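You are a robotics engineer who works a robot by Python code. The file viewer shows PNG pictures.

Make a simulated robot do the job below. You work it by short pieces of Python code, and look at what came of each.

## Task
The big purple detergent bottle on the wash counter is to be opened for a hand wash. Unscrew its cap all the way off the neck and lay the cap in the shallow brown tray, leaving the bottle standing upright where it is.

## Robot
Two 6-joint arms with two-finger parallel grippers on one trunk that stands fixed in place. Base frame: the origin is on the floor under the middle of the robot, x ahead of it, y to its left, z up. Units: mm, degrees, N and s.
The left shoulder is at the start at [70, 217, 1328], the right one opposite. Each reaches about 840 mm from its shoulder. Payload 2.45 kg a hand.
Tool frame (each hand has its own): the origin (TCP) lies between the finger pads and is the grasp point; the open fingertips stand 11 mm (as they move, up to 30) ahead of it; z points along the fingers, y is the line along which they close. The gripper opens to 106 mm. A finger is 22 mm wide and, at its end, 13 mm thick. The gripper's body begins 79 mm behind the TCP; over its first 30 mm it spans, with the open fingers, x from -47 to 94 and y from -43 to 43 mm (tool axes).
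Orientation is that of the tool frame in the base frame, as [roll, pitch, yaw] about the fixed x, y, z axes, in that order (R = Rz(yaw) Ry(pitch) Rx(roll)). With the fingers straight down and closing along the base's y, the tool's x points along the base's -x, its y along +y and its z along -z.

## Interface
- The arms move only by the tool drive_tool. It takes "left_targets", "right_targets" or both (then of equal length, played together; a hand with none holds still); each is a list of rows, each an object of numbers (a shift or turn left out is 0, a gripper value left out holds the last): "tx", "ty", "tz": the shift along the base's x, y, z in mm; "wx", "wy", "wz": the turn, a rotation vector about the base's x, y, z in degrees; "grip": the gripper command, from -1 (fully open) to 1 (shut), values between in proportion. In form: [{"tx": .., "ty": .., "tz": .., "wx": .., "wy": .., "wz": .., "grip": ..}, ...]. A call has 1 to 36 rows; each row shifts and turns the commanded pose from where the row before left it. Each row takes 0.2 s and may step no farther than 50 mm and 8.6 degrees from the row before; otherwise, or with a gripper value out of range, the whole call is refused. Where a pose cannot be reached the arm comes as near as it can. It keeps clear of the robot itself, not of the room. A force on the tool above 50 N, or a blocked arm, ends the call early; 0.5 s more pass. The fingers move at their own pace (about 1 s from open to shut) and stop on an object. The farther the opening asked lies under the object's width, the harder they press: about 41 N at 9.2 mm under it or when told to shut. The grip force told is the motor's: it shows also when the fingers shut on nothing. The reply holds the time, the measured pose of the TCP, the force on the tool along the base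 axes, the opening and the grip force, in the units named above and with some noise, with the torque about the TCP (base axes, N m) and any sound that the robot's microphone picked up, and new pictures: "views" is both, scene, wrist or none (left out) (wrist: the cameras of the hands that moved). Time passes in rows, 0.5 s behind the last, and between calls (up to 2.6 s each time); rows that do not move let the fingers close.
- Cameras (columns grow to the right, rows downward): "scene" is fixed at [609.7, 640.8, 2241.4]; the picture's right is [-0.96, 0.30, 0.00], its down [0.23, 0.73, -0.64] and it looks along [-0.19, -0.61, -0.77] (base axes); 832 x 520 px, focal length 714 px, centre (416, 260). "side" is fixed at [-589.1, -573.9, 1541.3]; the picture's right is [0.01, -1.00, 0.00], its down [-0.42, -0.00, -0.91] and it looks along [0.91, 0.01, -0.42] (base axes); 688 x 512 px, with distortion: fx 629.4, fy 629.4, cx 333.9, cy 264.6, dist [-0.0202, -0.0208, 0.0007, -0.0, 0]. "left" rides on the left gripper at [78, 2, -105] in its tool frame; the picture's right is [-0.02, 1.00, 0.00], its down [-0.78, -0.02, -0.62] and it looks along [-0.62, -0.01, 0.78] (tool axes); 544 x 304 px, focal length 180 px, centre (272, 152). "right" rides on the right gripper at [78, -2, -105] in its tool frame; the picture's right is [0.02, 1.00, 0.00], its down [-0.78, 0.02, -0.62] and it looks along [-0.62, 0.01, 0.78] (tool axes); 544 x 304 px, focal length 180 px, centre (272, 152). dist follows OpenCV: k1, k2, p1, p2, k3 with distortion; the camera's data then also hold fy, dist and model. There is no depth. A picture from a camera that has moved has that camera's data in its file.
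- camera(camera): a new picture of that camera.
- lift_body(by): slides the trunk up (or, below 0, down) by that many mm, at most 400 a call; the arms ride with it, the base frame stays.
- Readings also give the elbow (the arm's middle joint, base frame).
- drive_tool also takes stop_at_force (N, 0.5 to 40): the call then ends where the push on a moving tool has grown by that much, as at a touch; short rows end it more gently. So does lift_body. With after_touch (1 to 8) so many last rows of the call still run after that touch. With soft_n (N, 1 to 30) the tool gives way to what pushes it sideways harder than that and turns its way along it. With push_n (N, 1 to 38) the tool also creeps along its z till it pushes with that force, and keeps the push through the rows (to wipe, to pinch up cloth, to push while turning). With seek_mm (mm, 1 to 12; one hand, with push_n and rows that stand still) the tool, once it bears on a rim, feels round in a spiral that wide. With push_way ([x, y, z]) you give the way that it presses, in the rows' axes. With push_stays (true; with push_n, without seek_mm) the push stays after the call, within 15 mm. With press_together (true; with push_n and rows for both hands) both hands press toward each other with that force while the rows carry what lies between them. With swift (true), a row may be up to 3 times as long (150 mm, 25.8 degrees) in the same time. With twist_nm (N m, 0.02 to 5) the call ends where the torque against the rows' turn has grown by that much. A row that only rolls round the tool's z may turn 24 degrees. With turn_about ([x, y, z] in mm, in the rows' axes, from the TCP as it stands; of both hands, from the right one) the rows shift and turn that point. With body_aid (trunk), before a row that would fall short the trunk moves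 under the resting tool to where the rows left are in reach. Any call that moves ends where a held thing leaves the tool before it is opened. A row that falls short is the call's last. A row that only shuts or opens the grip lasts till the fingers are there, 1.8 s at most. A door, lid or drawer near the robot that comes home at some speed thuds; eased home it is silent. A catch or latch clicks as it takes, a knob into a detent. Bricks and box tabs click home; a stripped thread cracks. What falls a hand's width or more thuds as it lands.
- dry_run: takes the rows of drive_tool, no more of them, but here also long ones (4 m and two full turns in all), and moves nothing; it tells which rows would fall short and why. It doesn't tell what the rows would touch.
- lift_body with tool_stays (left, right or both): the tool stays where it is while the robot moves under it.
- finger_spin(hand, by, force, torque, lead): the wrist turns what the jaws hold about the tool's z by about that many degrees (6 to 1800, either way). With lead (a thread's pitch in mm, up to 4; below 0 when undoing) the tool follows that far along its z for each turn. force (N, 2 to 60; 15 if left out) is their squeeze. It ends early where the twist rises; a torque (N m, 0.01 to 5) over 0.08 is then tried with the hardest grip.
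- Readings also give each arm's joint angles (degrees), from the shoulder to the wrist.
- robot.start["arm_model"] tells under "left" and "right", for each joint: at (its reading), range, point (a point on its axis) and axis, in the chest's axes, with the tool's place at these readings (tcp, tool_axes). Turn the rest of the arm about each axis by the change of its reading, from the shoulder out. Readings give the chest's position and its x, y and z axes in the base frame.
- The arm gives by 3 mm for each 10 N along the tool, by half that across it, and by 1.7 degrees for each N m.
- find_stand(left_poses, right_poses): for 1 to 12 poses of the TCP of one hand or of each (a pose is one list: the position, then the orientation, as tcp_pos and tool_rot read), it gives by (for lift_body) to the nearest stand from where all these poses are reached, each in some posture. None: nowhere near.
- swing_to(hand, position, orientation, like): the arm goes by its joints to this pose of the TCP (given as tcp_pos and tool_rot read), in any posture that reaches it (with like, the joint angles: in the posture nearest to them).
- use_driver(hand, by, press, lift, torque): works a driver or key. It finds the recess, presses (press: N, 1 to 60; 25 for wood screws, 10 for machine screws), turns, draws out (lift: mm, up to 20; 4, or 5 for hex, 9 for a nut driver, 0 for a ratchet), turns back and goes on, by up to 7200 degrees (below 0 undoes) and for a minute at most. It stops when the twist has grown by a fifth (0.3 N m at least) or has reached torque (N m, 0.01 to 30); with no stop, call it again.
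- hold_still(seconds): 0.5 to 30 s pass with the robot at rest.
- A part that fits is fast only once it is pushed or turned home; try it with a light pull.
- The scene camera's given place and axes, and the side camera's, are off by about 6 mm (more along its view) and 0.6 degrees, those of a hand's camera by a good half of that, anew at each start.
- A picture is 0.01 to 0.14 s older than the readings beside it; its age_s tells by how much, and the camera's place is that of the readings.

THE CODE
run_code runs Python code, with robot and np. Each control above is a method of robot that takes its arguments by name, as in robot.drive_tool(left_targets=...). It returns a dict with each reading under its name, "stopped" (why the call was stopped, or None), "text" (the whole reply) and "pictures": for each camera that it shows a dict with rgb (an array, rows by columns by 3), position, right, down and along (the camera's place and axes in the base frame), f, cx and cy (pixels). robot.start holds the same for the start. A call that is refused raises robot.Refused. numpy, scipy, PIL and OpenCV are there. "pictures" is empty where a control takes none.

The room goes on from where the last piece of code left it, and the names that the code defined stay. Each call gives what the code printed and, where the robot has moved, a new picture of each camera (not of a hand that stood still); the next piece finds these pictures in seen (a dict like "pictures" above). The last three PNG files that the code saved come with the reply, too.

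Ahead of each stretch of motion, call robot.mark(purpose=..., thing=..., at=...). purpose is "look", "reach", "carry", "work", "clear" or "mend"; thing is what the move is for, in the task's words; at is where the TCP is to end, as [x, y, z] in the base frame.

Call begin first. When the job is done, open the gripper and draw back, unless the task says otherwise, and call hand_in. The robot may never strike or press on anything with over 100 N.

Request:
begin()

```text
The code runs in /workdir/runs/start0.
clock: 0.0
left_tcp_pos: [307.0, 301.4, 1315.0]
left_tool_rot: [-180.0, -0.1, 179.9]
left_contact_force: [-0.7, 0.3, -0.3]
left_ft_torque: [0.0, 0.02, 0.0]
left_gripper_width: 106.0
left_finger_force: 0.1
left_joint angles: [25.4, 134.5, 0.0, 128.3, 139.8, -86.7, 26.3]
left_elbow: [7.1, 429.5, 1529.1]
right_tcp_pos: [355.7, -460.8, 1316.9]
right_tool_rot: [-179.9, -0.2, -179.9]
right_contact_force: [0.2, 0.1, -0.1]
right_ft_torque: [-0.04, -0.02, 0.03]
right_gripper_width: 106.0
right_finger_force: 0.0
right_joint angles: [28.8, 100.5, 0.0, 104.3, 107.6, -115.3, 15.6]
right_elbow: [70.0, -507.4, 1389.2]
trunk travel left (down, up): [-800.0, 140.0]
chest position: [2.0, -0.7, 1328.2]
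chest axes: [[1.0, -0.0004, -0.0014], [0.0004, 1.0, 0.0006], [0.0014, -0.0006, 1.0]]
at 0 s; pictures: scene, right, left, side
```

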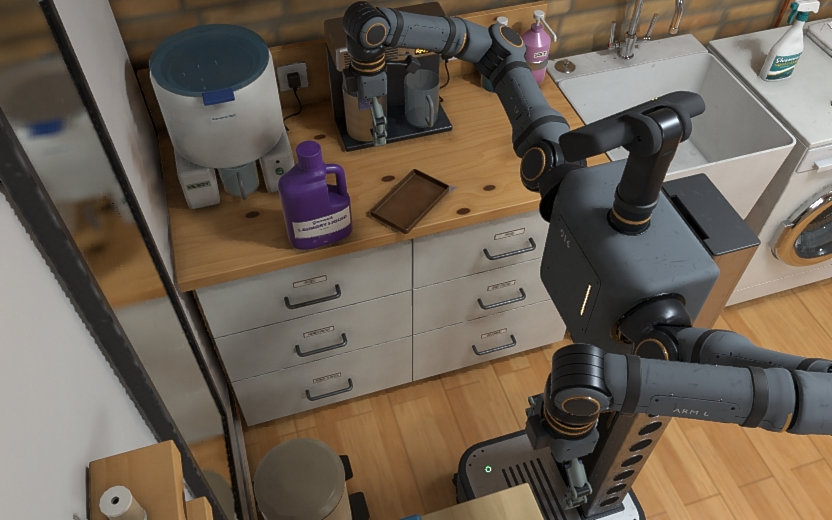

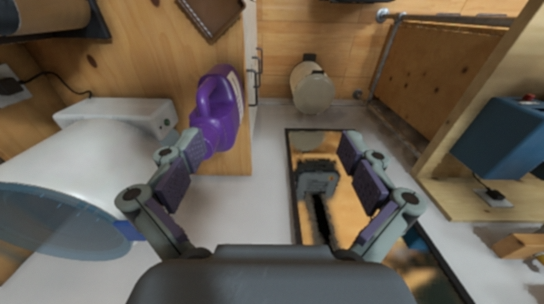

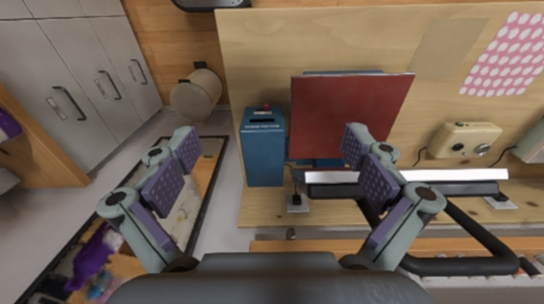

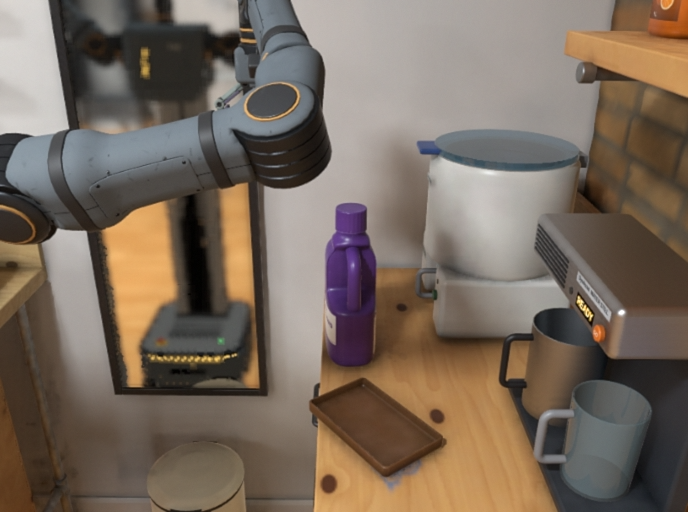

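```python
import numpy as np, json, cv2
from PIL import Image
S=robot.start
print(S.keys())
print(S['text'])
print(json.dumps(S['arm_model'],default=lambda o: np.asarray(o).tolist()))
for k,p in S['pictures'].items():
    print(k,{a:(b if a!='rgb' else b.shape) for a,b in p.items()})
def crop(p,box,s,name):
    im=Image.fromarray(p['rgb']).crop(box)
    im=im.resize((im.width*s,im.height*s),Image.BICUBIC); im.save(name)
crop(S['pictures']['scene'],(250,110,480,280),5,'a.png')
crop(S['pictures']['side'],(280,180,480,490),4,'b.png')
crop(S['pictures']['right'],(150,0,290,190),6,'c.png')
```

```text
dict_keys(['stopped', 'text', 'clock', 'left_tcp_pos', 'left_tool_rot', 'left_contact_force', 'left_ft_torque', 'left_gripper_width', 'left_finger_force', 'left_joint angles', 'left_elbow', 'right_tcp_pos', 'right_tool_rot', 'right_contact_force', 'right_ft_torque', 'right_gripper_width', 'right_finger_force', 'right_joint angles', 'right_elbow', 'trunk travel left (down, up)', 'chest position', 'chest axes', 'pictures', 'arm_model'])
clock: 0.0
left_tcp_pos: [307.0, 301.4, 1315.0]
left_tool_rot: [-180.0, -0.1, 179.9]
left_contact_force: [-0.7, 0.3, -0.3]
left_ft_torque: [0.0, 0.02, 0.0]
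left_gripper_width: 106.0
left_finger_force: 0.1
left_joint angles: [25.4, 134.5, 0.0, 128.3, 139.8, -86.7, 26.3]
left_elbow: [7.1, 429.5, 1529.1]
right_tcp_pos: [355.7, -460.8, 1316.9]
right_tool_rot: [-179.9, -0.2, -179.9]
right_contact_force: [0.2, 0.1, -0.1]
right_ft_torque: [-0.04, -0.02, 0.03]
right_gripper_width: 106.0
right_finger_force: 0.0
right_joint angles: [28.8, 100.5, 0.0, 104.3, 107.6, -115.3, 15.6]
right_elbow: [70.0, -507.4, 1389.2]
trunk travel left (down, up): [-800.0, 140.0]
chest position: [2.0, -0.7, 1328.2]
chest axes: [[1.0, -0.0004, -0.0014], [0.0004, 1.0, 0.0006], [0.0014, -0.0006, 1.0]]
{"left": {"at": [25.36, 134.5, 0.0, 128.34, 139.78, -86.7, 26.3], "range": [[-66.0, 170.0], [-23.0, 147.0], [0.0, 0.0], [2.0, 144.0], [-164.0, 164.0], [-115.0, 55.0], [-172.0, 172.0]], "point": [[68.1, 148.4, 0.5], [68.1, 217.4, 0.4], [41.2, 281.1, 56.9], [5.2, 429.8, 201.4], [107.1, 400.7, 218.2], [303.4, 303.7, 206.0], [303.5, 303.7, 151.0]], "axis": [[0.0, -1.0, 0.0006], [0.903, 0.0002, 0.4296], [0.0, 0.0, 0.0], [0.3064, 0.7005, -0.6445], [-0.895, 0.4425, 0.0555], [-0.4432, -0.8964, -0.0003], [-0.002, 0.0007, 1.0]], "slides": [false, false, false, false, false, false, false], "tcp": [303.8, 303.6, -11.0], "tool_axes": [[-1.0, 0.0001, -0.002], [0.0001, 1.0, -0.0007], [0.002, -0.0007, -1.0]]}, "right": {"at": [28.78, 100.47, 0.0, 104.3, 107.57, -115.31, 15.56], "range": [[-66.0, 170.0], [-23.0, 147.0], [0.0, 0.0], [2.0, 144.0], [-164.0, 164.0], [-115.0, 55.0], [-172.0, 172.0]], "point": [[68.1, -146.9, 0.6], [68.1, -215.9, 0.7], [60.3, -303.7, 14.9], [67.9, -508.5, 62.5], [161.6, -511.6, 114.8], [352.4, -458.4, 208.6], [352.5, -458.4, 153.6]], "axis": [[0.0, -1.0, 0.0006], [-0.8758, -0.0003, -0.4826], [0.0, 0.0, 0.0], [-0.4746, 0.1823, 0.8611], [0.8704, 0.2431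, 0.4282], [0.2684, -0.9633, 0.0013], [0.0011, -0.001, -1.0]], "slides": [false, false, false, false, false, false, false], "tcp": [352.6, -458.6, -8.4], "tool_axes": [[-1.0, -0.0001, -0.0011], [-0.0001, 1.0, -0.001], [0.0011, -0.001, -1.0]]}}
scene {'position': array([ 609.7,  640.8, 2241.4]), 'right': array([-0.9555,  0.2951,  0.    ]), 'down': array([ 0.2262,  0.7326, -0.642 ]), 'along': array([-0.1894, -0.6134, -0.7667]), 'f': 714.3, 'cx': 416.0, 'cy': 260.0, 'age_s': 0.025, 'rgb': (520, 832, 3)}
right {'position': array([ 279.2, -462.7, 1422. ]), 'right': array([-2.170e-02,  9.998e-01,  5.000e-04]), 'down': array([0.7834, 0.0167, 0.6213]), 'along': array([ 0.6211,  0.014 , -0.7836]), 'f': 179.8, 'cx': 272.0, 'cy': 152.0, 'age_s': 0.038, 'rgb': (304, 544, 3)}
left {'position': array([ 229.8,  304.3, 1419.3]), 'right': array([2.170e-02, 9.998e-01, 8.000e-04]), 'down': array([ 0.7841, -0.0175,  0.6204]), 'along': array([ 0.6202, -0.0128, -0.7843]), 'f': 179.8, 'cx': 272.0, 'cy': 152.0, 'age_s': 0.041, 'rgb': (304, 544, 3)}
side {'position': array([-589.1, -573.9, 1541.3]), 'right': array([ 0.0064, -1.    ,  0.    ]), 'down': array([-0.4189, -0.0027, -0.908 ]), 'along': array([ 0.908 ,  0.0058, -0.4189]), 'f': 629.4, 'cx': 333.9, 'cy': 264.6, 'fy': 629.4, 'dist': array([-0.0202, -0.0208,  0.0007, -0.    ,  0.    ]), 'model': 'radial', 'age_s': 0.042, 'rgb': (512, 688, 3)}
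at 0 s; pictures: a.png, b.png, c.png
```

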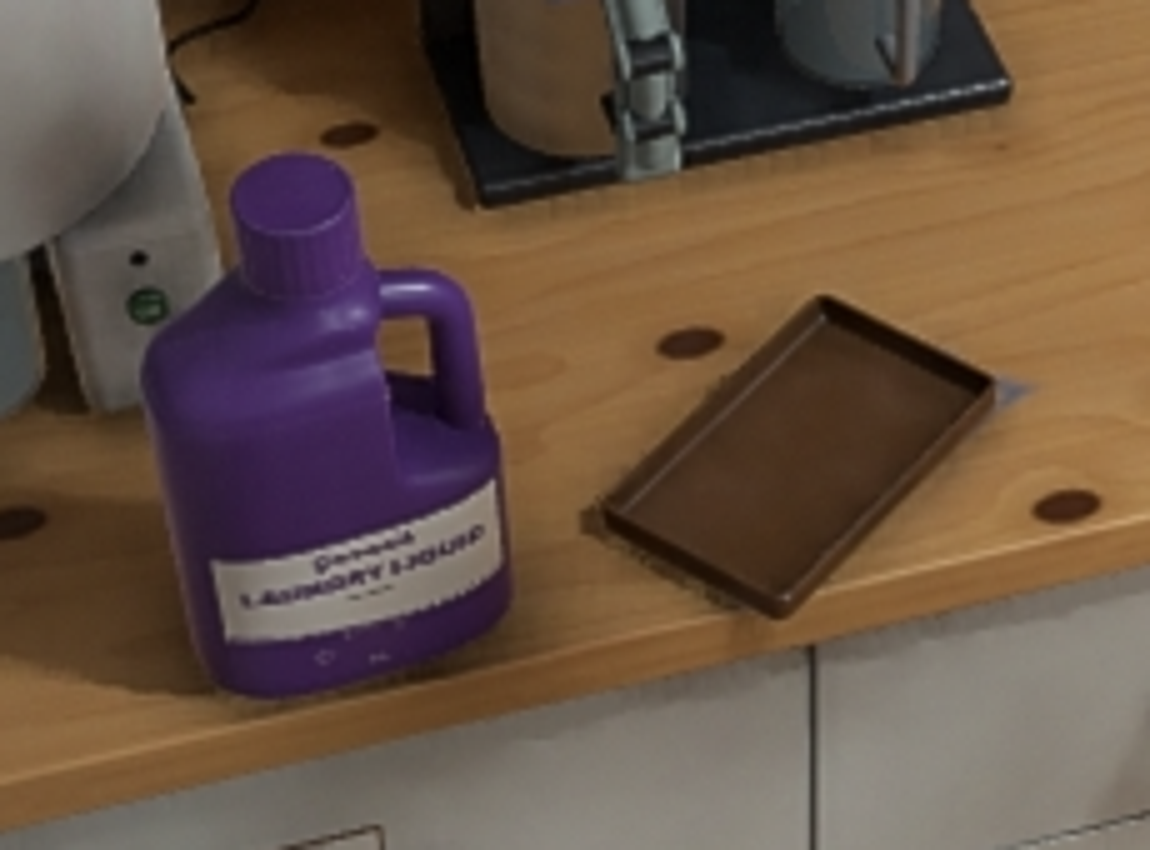

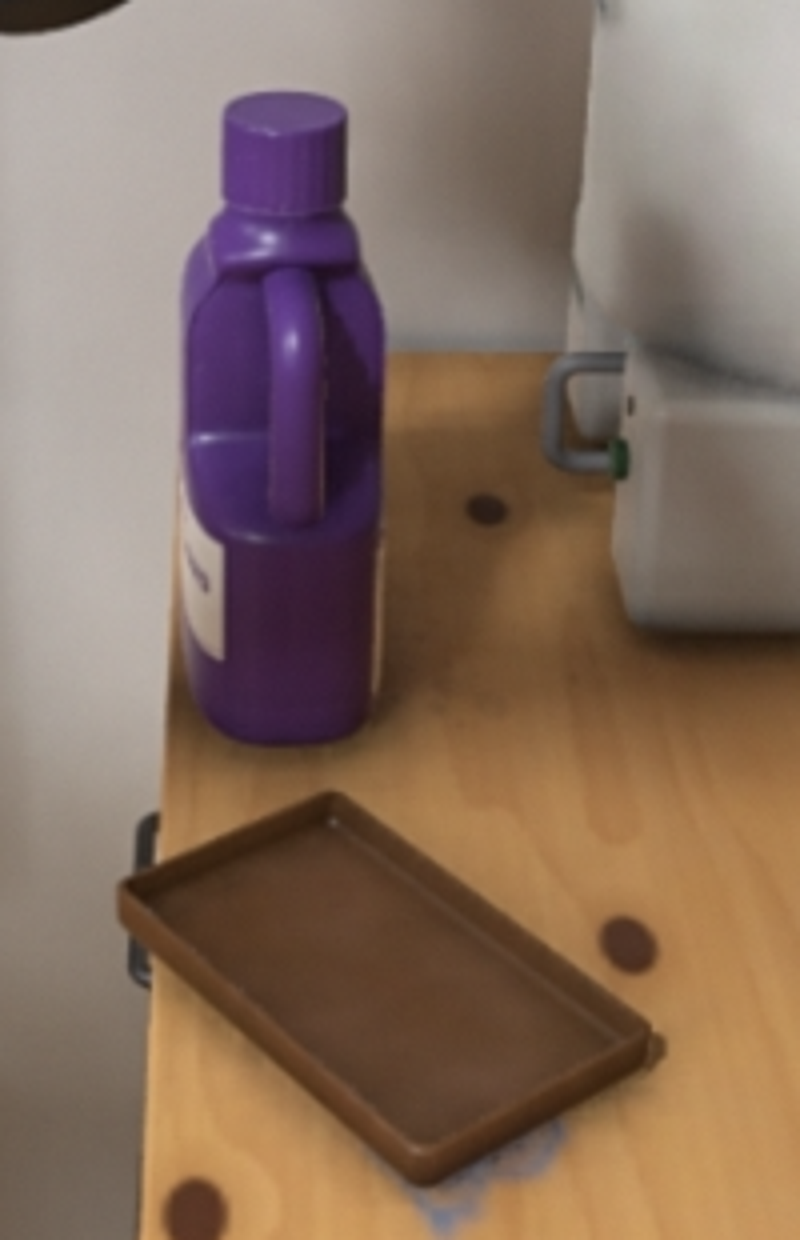

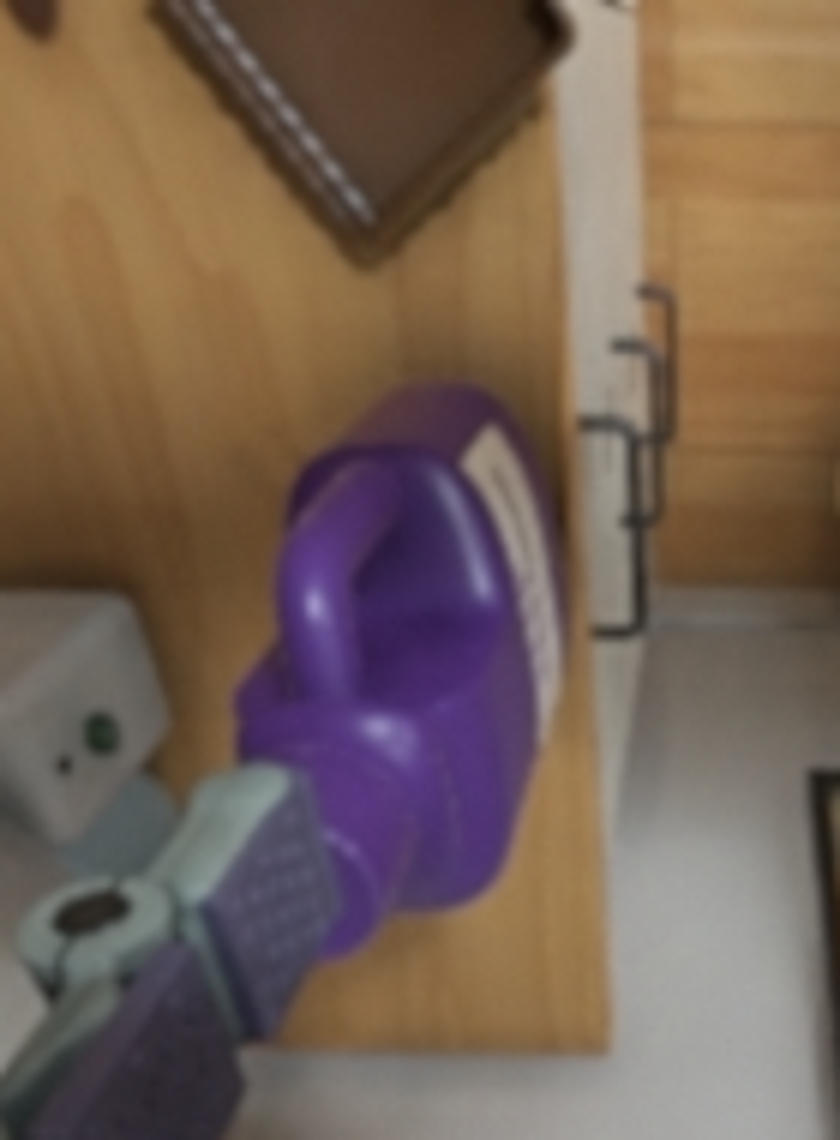

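```python
def ray(p,u,v):
    x=(u-p['cx'])/p['f']; y=(v-p['cy'])/p.get('fy',p['f'])
    if 'dist' in p:
        K=np.array([[p['f'],0,p['cx']],[0,p['fy'],p['cy']],[0,0,1]])
        x,y=cv2.undistortPoints(np.array([[[u,v]]],float),K,np.array(p['dist']))[0,0]
    d=np.array(p['along'])+x*np.array(p['right'])+y*np.array(p['down'])
    return np.array(p['position'],float),d/np.linalg.norm(d)
def tri(*rays):
    A=np.zeros((3,3));b=np.zeros(3)
    for o,d in rays:
        M=np.eye(3)-np.outer(d,d);A+=M;b+=M@o
    X=np.linalg.solve(A,b)
    return X,[round(float(np.linalg.norm(np.cross(X-o,d))),1) for o,d in rays]
def onz(r,z):
    o,d=r;return o+d*(z-o[2])/d[2]
def onax(r,i,z):
    o,d=r;return o+d*(z-o[i])/d[i]
def proj(p,X):
    X=np.atleast_2d(X)-np.array(p['position'])
    z=X@np.array(p['along']);x=X@np.array(p['right'])/z;y=X@np.array(p['down'])/z
    if 'dist' in p:
        k1,k2,p1,p2,k3=p['dist'];r2=x*x+y*y;s=1+k1*r2+k2*r2**2+k3*r2**3
        x,y=x*s+2*p1*x*y+p2*(r2+2*x*x),y*s+p1*(r2+2*y*y)+2*p2*x*y
    return np.c_[p['cx']+p['f']*x,p['cy']+p.get('fy',p['f'])*y]
P=S['pictures']
sc=lambda u,v:ray(P['scene'],250+u/5,110+v/5)
sd=lambda u,v:ray(P['side'],280+u/4,180+v/4)
rr=lambda u,v:ray(P['right'],150+u/6,v/6)
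np.set_printoptions(precision=1,suppress=True)
print('cap',tri(sc(292,192),sd(286,114)))
print('A',tri(sc(820,297),sd(650,1030)))
print('B',tri(sc(997,382),sd(420,1155)))
print('C',tri(sc(782,603),sd(122,885)),tri(sc(782,603),sd(122,885),rr(570,35)))
print('D',tri(sc(602,508),sd(335,795)),tri(sc(602,508),sd(335,795),rr(365,262)))
print('k1',tri(sc(691,343),sd(628,943)))
print('k2',tri(sc(1066,506),sd(196,1210)))
print('k3',tri(sc(15,521),sd(486,509)))
print('green',tri(sc(147,306),sd(620,459),rr(101,733)))
print('handle foot',tri(sc(462,420),sd(297,512),rr(370,480)))
```

```text
cap (array([ 478.3, -601.6, 1163.5]), [4.6, 4.6])
A (array([ 185.2, -741.3,  894.4]), [5.9, 5.9])
B (array([ 114.3, -647.6,  896.7]), [6.0, 6.0])
C (array([ 270.7, -532. ,  895.7]), [3.6, 3.6]) (array([ 272.3, -528.7,  896.1]), [5.5, 3.8, 5.1])
D (array([ 340.6, -624.2,  893.4]), [4.7, 4.7]) (array([ 345.2, -621.2,  892.8]), [7.4, 5.4, 7.3])
k1 (array([ 258.7, -744.1,  878. ]), [5.7, 5.7])
k2 (array([ 103.4, -566.2,  879.8]), [5.1, 5.1])
k3 (array([ 634.6, -719. ,  878.2]), [5.6, 5.6])
green (array([ 544.4, -771.4,  955.7]), [8.1, 3.6, 6.2])
handle foot (array([ 411. , -603.6,  996.1]), [6.2, 2.3, 5.5])
at 0 s; pictures: none, as the robot has not moved
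```

```python
from scipy.spatial.transform import Rotation as Rot
from scipy.optimize import least_squares
AM=S['arm_model']
def fk(h,q,chest=(2.0,-0.7,1328.2)):
    m=AM[h];R=np.eye(3);t=np.zeros(3);pts=[]
    for i in range(7):
        a=np.array(m['axis'][i]);p=np.array(m['point'][i])
        pts.append(R@p+t)
        if np.linalg.norm(a)<.5: continue
        Ri=Rot.from_rotvec(a/np.linalg.norm(a)*np.radians(q[i]-m['at'][i])).as_matrix()
        t=t+R@(p-Ri@p);R=R@Ri
    return R@np.array(m['tcp'])+t+chest,R@np.array(m['tool_axes']).T,np.array(pts)+chest
def ik(h,pos,Rm,q0,chest=(2.0,-0.7,1328.2)):
    idx=[0,1,3,4,5,6]
    def f(x):
        q=np.zeros(7);q[idx]=x;p,R,_=fk(h,q,chest)
        return np.r_[p-pos,200*Rot.from_matrix(R@Rm.T).as_rotvec()]
    r=least_squares(f,np.array(q0)[idx]);q=np.zeros(7);q[idx]=r.x
    return q,np.linalg.norm(r.fun)
Rd=np.diag([-1.,1,-1])
for pos in [(478,-600,1230),(478,-600,1145),(228,-636,1000),(228,-636,905)]:
    q,e=ik('right',np.array(pos),Rd,AM['right']['at']);print(pos,q,e,fk('right',q)[2][3])
# left hand at handle / body
def pose(p,z,x):
    z=np.array(z,float);z/=np.linalg.norm(z);x=np.array(x,float);x-=z*(x@z);x/=np.linalg.norm(x)
    return list(map(float,p))+list(map(float,Rot.from_matrix(np.c_[x,np.cross(z,x),z]).as_euler('xyz',degrees=True)))
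for p in [(405,-595,1050),(400,-580,1050),(390,-550,1050)]:
    r=robot.find_stand(left_poses=[pose(p,(0.38,-0.92,0),(0,0,1))]);print(p,r['text'])
def avg(cam,n=6):
    ps=[robot.camera(camera=cam)['pictures'][cam] for _ in range(n)]
    p=dict(ps[-1]);p['rgb']=np.mean([q['rgb'] for q in ps],0).round().astype(np.uint8)
    for k in('position','right','down','along'):p[k]=np.mean([q[k] for q in ps],0)
    return p
A0={c:avg(c) for c in('scene','side','right')}
crop(A0['right'],(0,0,544,304),3,'a.png')
crop(A0['scene'],(270,0,420,260),5,'b.png')
crop(A0['side'],(310,190,390,320),10,'c.png')
```

```text
(478, -600, 1230) [-31.7 129.3   0.   57.5 138.2 -81.3 -24.9] 2.5929890201527096e-13 [ 194.2 -446.7 1474.2]
(478, -600, 1145) [  47.    54.2    0.    62.5   38.7 -117.8  -25. ] 3.413858634385502e-13 [ 217.6 -458.1 1232.2]
(228, -636, 1000) [-30.7  90.    0.   56.9 109.6 -82.1 -37.6] 83.0263439654417 [  95.6 -514.2 1314. ]
(228, -636, 905) [-48.8  90.    0.   65.2 116.8 -56.3 -35.8] 47.762470850120955 [  89.7 -514.2 1306.8]
solution.py:74: UserWarning: Gimbal lock detected. Setting third angle to zero since it is not possible to uniquely determine all angles.
(405, -595, 1050) by: None
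(400, -580, 1050) by: None
(390, -550, 1050) by: None
at 0 s; pictures: scene, side, a.png, b.png, c.png
```

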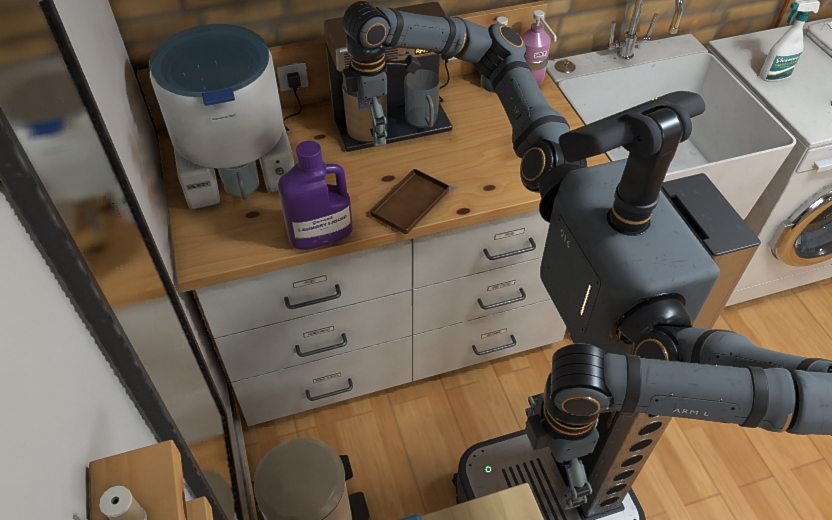

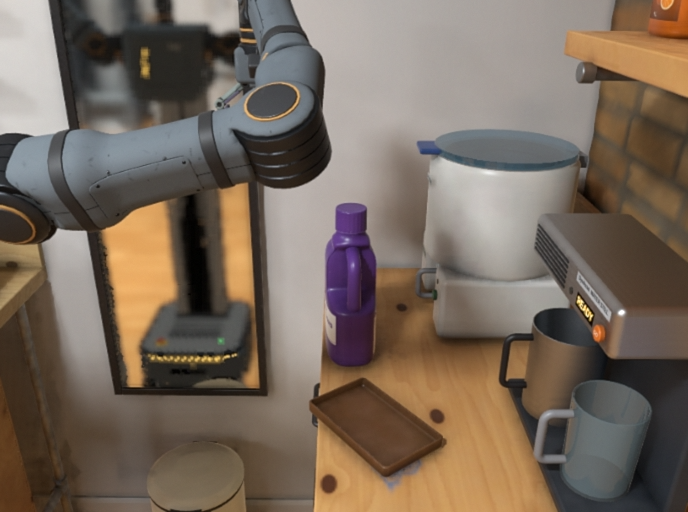

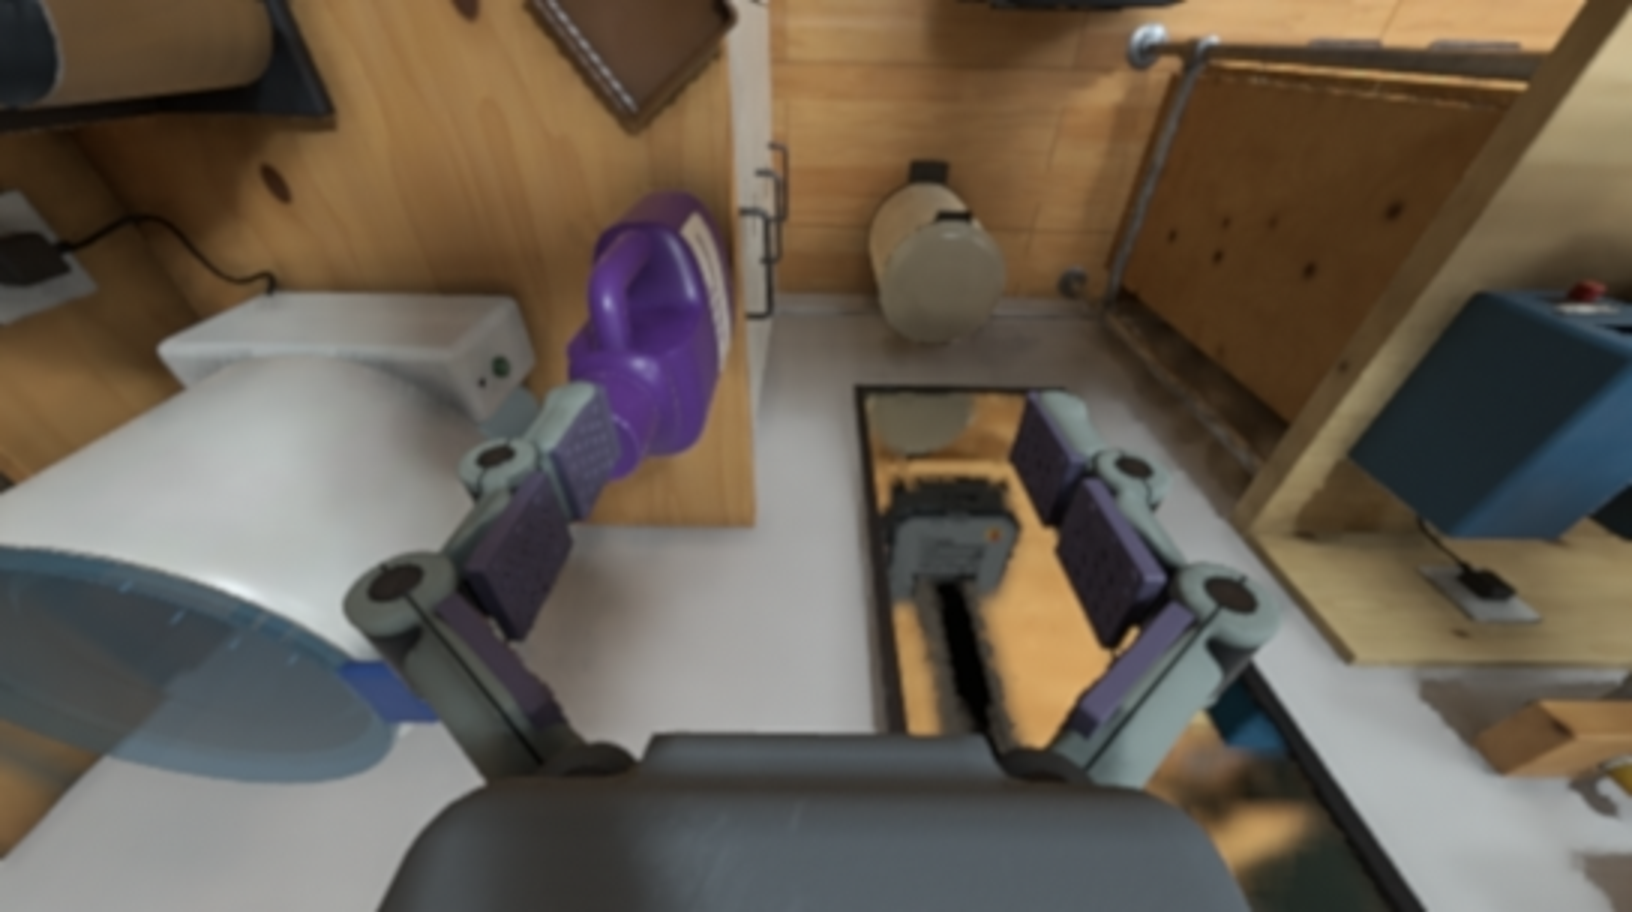

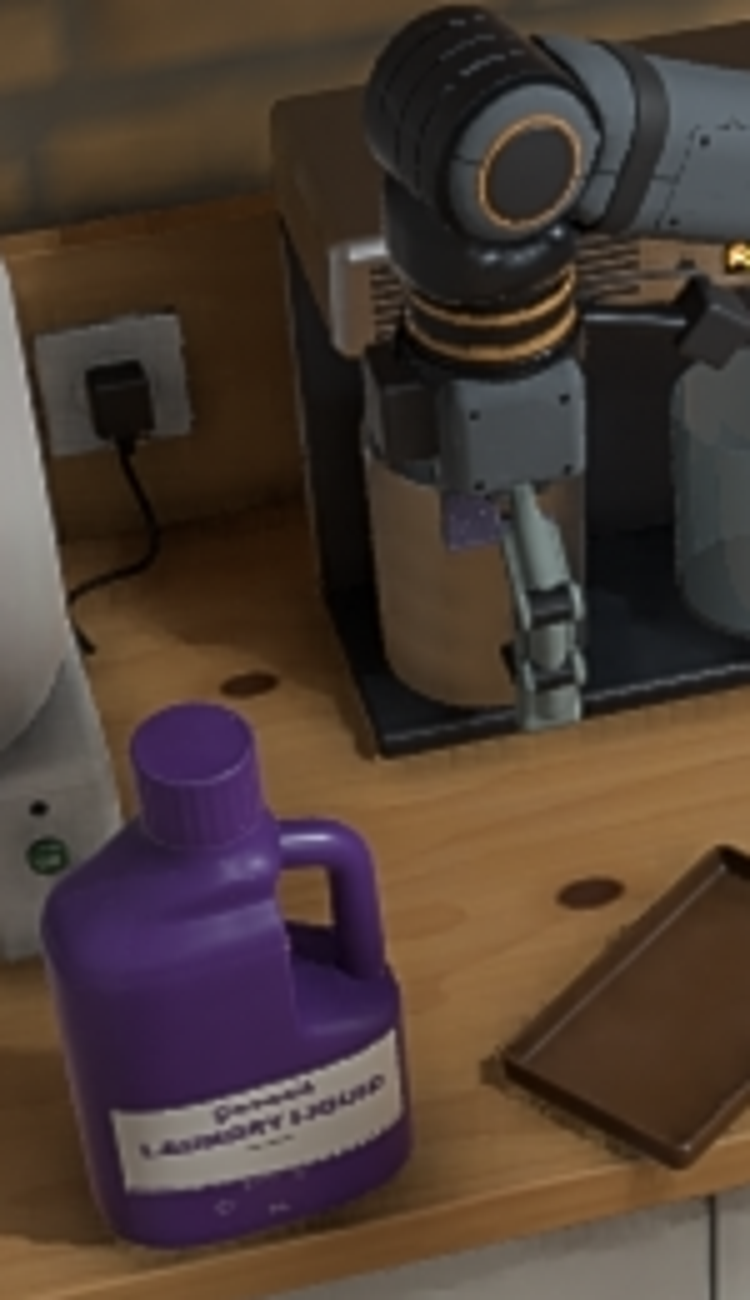

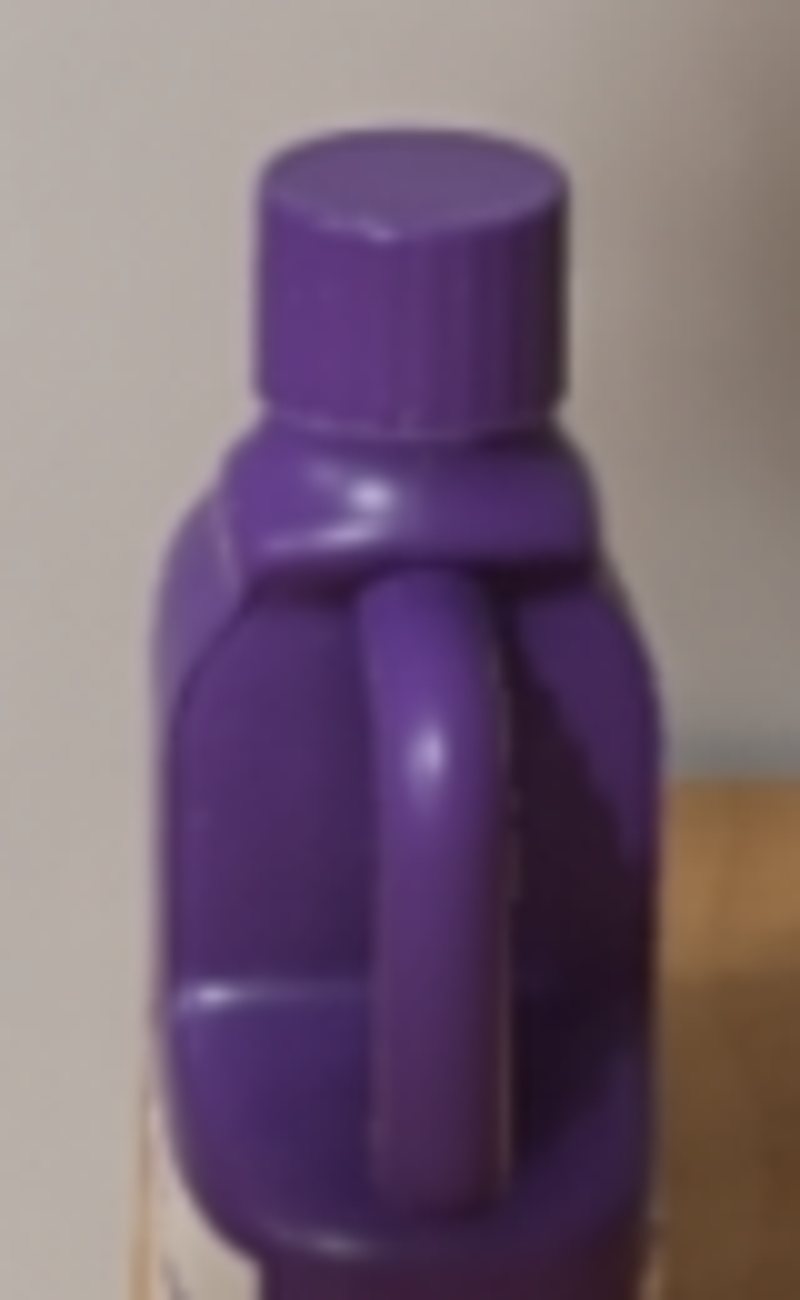

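```python
import warnings;warnings.filterwarnings('ignore')
rng=np.array(AM['right']['range'])
def track(path,q0,dz0=0,n=12):
    q=np.array(q0,float);p0=fk('right',q,(2.0,-0.7,1328.2+dz0))[0];d0=dz0
    for p,dz in path:
        p=np.array(p,float);mm=1e9
        for s in np.linspace(0,1,n+1)[1:]:
            ch=(2.0,-0.7,1328.2+d0+(dz-d0)*s)
            q,e=ik('right',p0+(p-p0)*s,Rd,q,ch)
            m=np.minimum(q-rng[:,0],rng[:,1]-q)[[0,1,3,4,5]].min();mm=min(mm,m)
        print(p,dz,q,'err %.1f'%e,'min margin %.1f'%mm,'elbow',fk('right',q,ch)[2][3]);p0=p;d0=dz
for dz in (0,40,80,140):
    track([((478,-600,1230),dz),((478,-600,1145),dz),((478,-600,1220),dz),((228,-636,1150),dz),((228,-636,905),dz)],S['right_joint angles']);print()
print(robot.dry_run(right_targets=[dict(tx=122,ty=-140,tz=-90,wz=-150),dict(tz=-80),dict(wz=300)])['text'])
print(robot.find_stand(right_poses=[[478,-600,1145,180,0,180],[478,-600,1220,180,0,180],[228,-636,905,180,0,180]])['text'])
```

```text
[ 478. -600. 1230.] 0 [-31.7 129.3   0.   57.5 138.2 -81.3 -24.9] err 0.0 min margin 3.7 elbow [ 194.2 -446.7 1474.2]
[ 478. -600. 1145.] 0 [-37.9 125.8   0.   62.5 137.3 -70.7 -23.4] err 0.0 min margin 18.1 elbow [ 200.2 -458.  1448.3]
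[ 478. -600. 1220.] 0 [-32.1 128.8   0.   58.4 137.8 -80.  -24.5] err 0.0 min margin 18.2 elbow [ 193.9 -448.6 1471.3]
[ 228. -636. 1150.] 0 [   6.6   90.     0.    52.    87.9 -115.2  -37.7] err 100.0 min margin -0.2 elbow [  99.5 -514.2 1332.5]
[ 228. -636.  905.] 0 [-48.8  90.    0.   65.2 116.8 -56.3 -35.8] err 47.8 min margin 3.8 elbow [  89.6 -514.2 1306.8]

[ 478. -600. 1230.] 40 [-33.8 127.2   0.   60.6 137.1 -76.3 -23.7] err 0.0 min margin 2.3 elbow [ 194.7 -453.5 1502.3]
[ 478. -600. 1145.] 40 [-43.1 125.5   0.   62.9 139.1 -65.5 -24. ] err 0.0 min margin 20.1 elbow [ 209.5 -458.9 1475.1]
[ 478. -600. 1220.] 40 [-34.6 126.8   0.   61.2 136.9 -75.1 -23.5] err 0.0 min margin 20.2 elbow [ 195.5 -454.8 1499.3]
[ 228. -636. 1150.] 40 [  -4.4   90.     0.    51.9   94.6 -107.2  -38. ] err 100.4 min margin 7.8 elbow [  99.6 -514.2 1366.8]
[ 228. -636.  905.] 40 [-55.4  90.    0.   69.1 118.1 -44.6 -34.5] err 26.7 min margin 10.6 elbow [  87.  -514.2 1344.7]

[ 478. -600. 1230.] 80 [-37.4 125.9   0.   62.4 137.1 -71.3 -23.4] err 0.0 min margin 0.3 elbow [ 199.3 -457.7 1529.9]
[ 478. -600. 1145.] 80 [-49.6 126.1   0.   62.1 142.9 -60.5 -25.7] err 0.0 min margin 16.4 elbow [ 222.7 -457.  1500.4]
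[ 478. -600. 1220.] 80 [-38.5 125.7   0.   62.7 137.4 -70.  -23.4] err 0.0 min margin 17.5 elbow [ 201.1 -458.3 1526.7]
[ 228. -636. 1150.] 80 [-14.7  90.    0.   52.9 100.8 -98.6 -38. ] err 97.1 min margin 16.2 elbow [  98.7 -514.2 1401.6]
[ 228. -636.  905.] 80 [-61.2  90.    0.   73.  118.  -33.4 -32.4] err 1.5 min margin 4.8 elbow [  84.5 -514.2 1383.1]

[ 478. -600. 1230.] 140 [  39.    54.4    0.    62.8   42.5 -110.8  -23.4] err 0.0 min margin -6.7 elbow [ 202.3 -458.6 1353.2]
[ 478. -600. 1145.] 140 [  32.    51.3    0.    58.5   42.3 -100.1  -24.4] err 0.0 min margin 5.1 elbow [ 193.9 -448.9 1326.9]
[ 478. -600. 1220.] 140 [  37.9   54.2    0.    62.6   42.8 -109.5  -23.3] err 0.0 min margin 5.5 elbow [ 200.3 -458.1 1350. ]
[ 228. -636. 1150.] 140 [-28.6  90.    0.   56.2 108.5 -84.6 -37.7] err 85.6 min margin 7.8 elbow [  96.1 -514.2 1454.9]
[ 228. -636.  905.] 140 [-105.2  120.1    0.    60.   211.4  -25.7  -87.8] err 0.0 min margin -47.4 elbow [ 206.5 -474.1 1401.5]

every row is in reach
by: 100.0
at 0 s; pictures: scene, side
```

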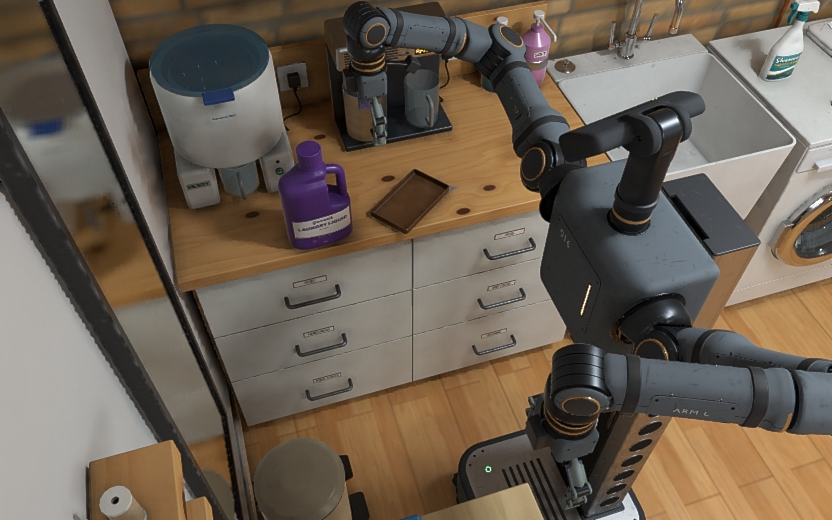

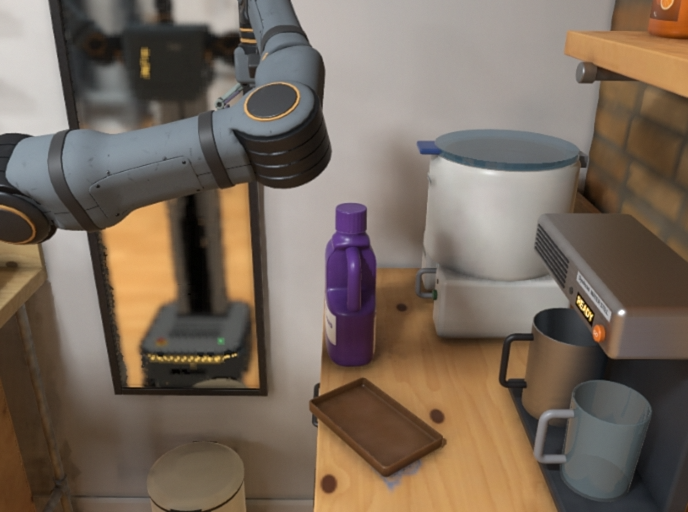

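```python
ch=(2.0,-0.7,1328.2+138)
Rz=lambda a:Rot.from_euler('z',a,degrees=True).as_matrix()
q0=np.array(S['right_joint angles'])
q1,e=ik('right',np.array([480,-598,1230]),Rz(-90)@Rd,[39,54,0,62,42,-110,66],ch);print(q1,e)
for s in np.linspace(0,1,11):
    p,R,pts=fk('right',q0+(q1-q0)*s,ch);print(p,(R[:,2]*100).round(),pts[3],pts[5])
Sc=lambda u,v:ray(P['scene'],u,v);Sd=lambda u,v:ray(P['side'],u,v);Rr=lambda u,v:ray(A0['right'],u/3,v/3)
print('tab',tri(Sc(218,100),Sd(420,146)))
print('lid centre',tri(Sc(209,59),Sd(507,149)))
print('coffee top corner',tri(Sc(337,49),Sd(541,215)))
print('coffee base corner',tri(Sc(346,147),Rr(331,115)))
print('counter corner',tri(Sc(177,284),Rr(754,525)))
print('counter edge',onz(Sd(315,500),879),onz(Sd(322,360),879),onz(Rr(735,200),879))
track([((480,-598,1158),138),((480,-598,1215),138),((420,-500,1190),138),((370,-490,1080),138),((300,-560,990),138),((250,-620,950),138),((250,-620,915),138)],q1,138)
```

```text
[  39.6   54.     0.    62.7   41.9 -111.2   66.6] 9.597112446023786e-12
[ 354.6 -459.3 1458. ] [   0.   -0. -100.] [  69.8 -509.2 1528.8] [ 354.3 -459.1 1675. ]
[ 374.9 -484.  1450.1] [   6.    0. -100.] [  80.6 -512.6 1508.1] [ 361.5 -485.1 1666.7]
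[ 393.2 -508.2 1438.7] [ 11.   1. -99.] [  92.2 -514.1 1487.6] [ 369.6 -509.9 1654.4]
[ 409.7 -531.1 1423.6] [ 14.   1. -99.] [ 104.7 -513.6 1467.6] [ 379.  -532.9 1638.4]
[ 424.4 -552.  1404.6] [ 16.   1. -99.] [ 117.8 -511.2 1448.2] [ 389.6 -553.4 1618.8]
[ 437.4 -570.  1381.9] [ 17.   0. -99.] [ 131.5 -506.9 1429.4] [ 401.6 -571.  1596. ]
[ 448.9 -584.5 1355.9] [ 16.   0. -99.] [ 145.7 -500.6 1411.6] [ 415.  -585.1 1570.2]
[ 458.8 -594.9 1326.9] [ 13.   0. -99.] [ 160.3 -492.4 1394.7] [ 429.7 -595.2 1541.9]
[ 467.3 -600.8 1295.7] [ 10.   0. -99.] [ 175.  -482.5 1379. ] [ 445.5 -601.  1511.6]
[ 474.3 -601.8 1263.1] [   6.    0. -100.] [ 189.8 -470.8 1364.5] [ 462.4 -602.  1479.8]
[ 480. -598. 1230.] [  -0.    0. -100.] [ 204.6 -457.4 1351.3] [ 480.  -598.1 1447. ]
tab (array([ 649.1, -740.2, 1234.8]), [4.5, 4.5])
lid centre (array([ 650.5, -914.6, 1229. ]), [4.4, 4.4])
coffee top corner (array([ 340. , -896.4, 1205. ]), [6.5, 6.5])
coffee base corner (array([ 345.8, -844.6,  930.2]), [8.2, 8.2])
counter corner (array([ 845. , -542.7,  877.5]), [5.3, 5.3])
counter edge [  65.7 -543.5  879. ] [ 415.7 -545.   879. ] [ 406.4 -535.2  879. ]
[ 480. -598. 1158.] 138 [  33.1   51.7    0.    59.7   42.2 -102.1  -23.9] err 0.0 min margin 4.6 elbow [ 195.7 -450.2 1328.7]
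[ 480. -598. 1215.] 138 [  37.9   53.7    0.    62.5   42.4 -109.3  -23.3] err 0.0 min margin 5.7 elbow [ 201.7 -456.6 1346.4]
[ 420. -500. 1190.] 138 [ -3.8  82.6   0.   97.4  82.2 -87.2   7.3] err 0.0 min margin 5.8 elbow [  97.1 -511.7 1426.6]
[ 370. -490. 1080.] 138 [-29.3  90.    0.   99.7  84.8 -62.3  11. ] err 5.5 min margin 36.2 elbow [  96.  -514.2 1452.6]
[ 300. -560.  990.] 138 [-48.4  90.    0.   87.   93.4 -42.2  -4.5] err 2.4 min margin 17.6 elbow [  89.8 -514.2 1444.9]
[ 250. -620.  950.] 138 [-78.9 106.4   0.   73.  151.4 -22.8 -46.6] err 0.0 min margin -12.9 elbow [ 158.3 -502.1 1454.2]
[ 250. -620.  915.] 138 [-97.3 118.7   0.   65.2 196.9 -22.2 -76.9] err 0.0 min margin -32.9 elbow [ 208.1 -477.7 1419.8]
at 0 s; pictures: none, as the robot has not moved
```

```python
def eul(R):return [float(a) for a in Rot.from_matrix(R).as_euler('xyz',degrees=True)]
def show(r):
    print('\n'.join(l for l in r['text'].split('\n') if not l.startswith('left_')))
robot.mark(purpose='reach',thing='cap of the purple detergent bottle',at=[480,-598,1230])
r=robot.lift_body(by=138);show(r)
r=robot.swing_to(hand='right',position=[480,-598,1230],orientation=eul(Rz(-90)@Rd),like=[float(a) for a in q1]);show(r)
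A1={c:avg(c) for c in('scene','side','right')};r1=r
crop(A1['right'],(0,0,544,304),3,'a.png')
crop(A1['side'],(280,90,420,290),6,'b.png')
```

```text
clock: 2.4
right_tcp_pos: [356.2, -460.1, 1455.0]
right_tool_rot: [180.0, -0.3, -179.9]
right_contact_force: [-0.2, 0.4, 0.3]
right_ft_torque: [0.01, 0.01, -0.02]
right_gripper_width: 106.0
right_finger_force: 0.0
right_joint angles: [29.1, 100.1, 0.0, 104.3, 107.4, -115.7, 15.7]
right_elbow: [69.2, -510.3, 1524.7]
trunk travel left (down, up): [-938.0, 2.0]
chest position: [1.6, -1.2, 1464.7]
chest axes: [[1.0, 0.0, -0.0016], [0.0, 1.0, 0.0005], [0.0016, -0.0005, 1.0]]
clock: 4.6
right_tcp_pos: [480.2, -599.9, 1228.6]
right_tool_rot: [-180.0, -0.2, 89.8]
right_contact_force: [0.4, 0.2, 0.5]
right_ft_torque: [-0.02, -0.03, 0.01]
right_gripper_width: 106.0
right_finger_force: 0.0
right_joint angles: [39.4, 54.4, 0.0, 63.0, 42.6, -111.2, 66.8]
right_elbow: [202.0, -457.5, 1350.2]
trunk travel left (down, up): [-938.0, 2.0]
chest position: [2.3, -0.6, 1466.0]
chest axes: [[1.0, 0.0001, -0.0017], [-0.0001, 1.0, 0.0008], [0.0017, -0.0008, 1.0]]
at 5 s; pictures: scene, right, left, side, a.png, b.png
```

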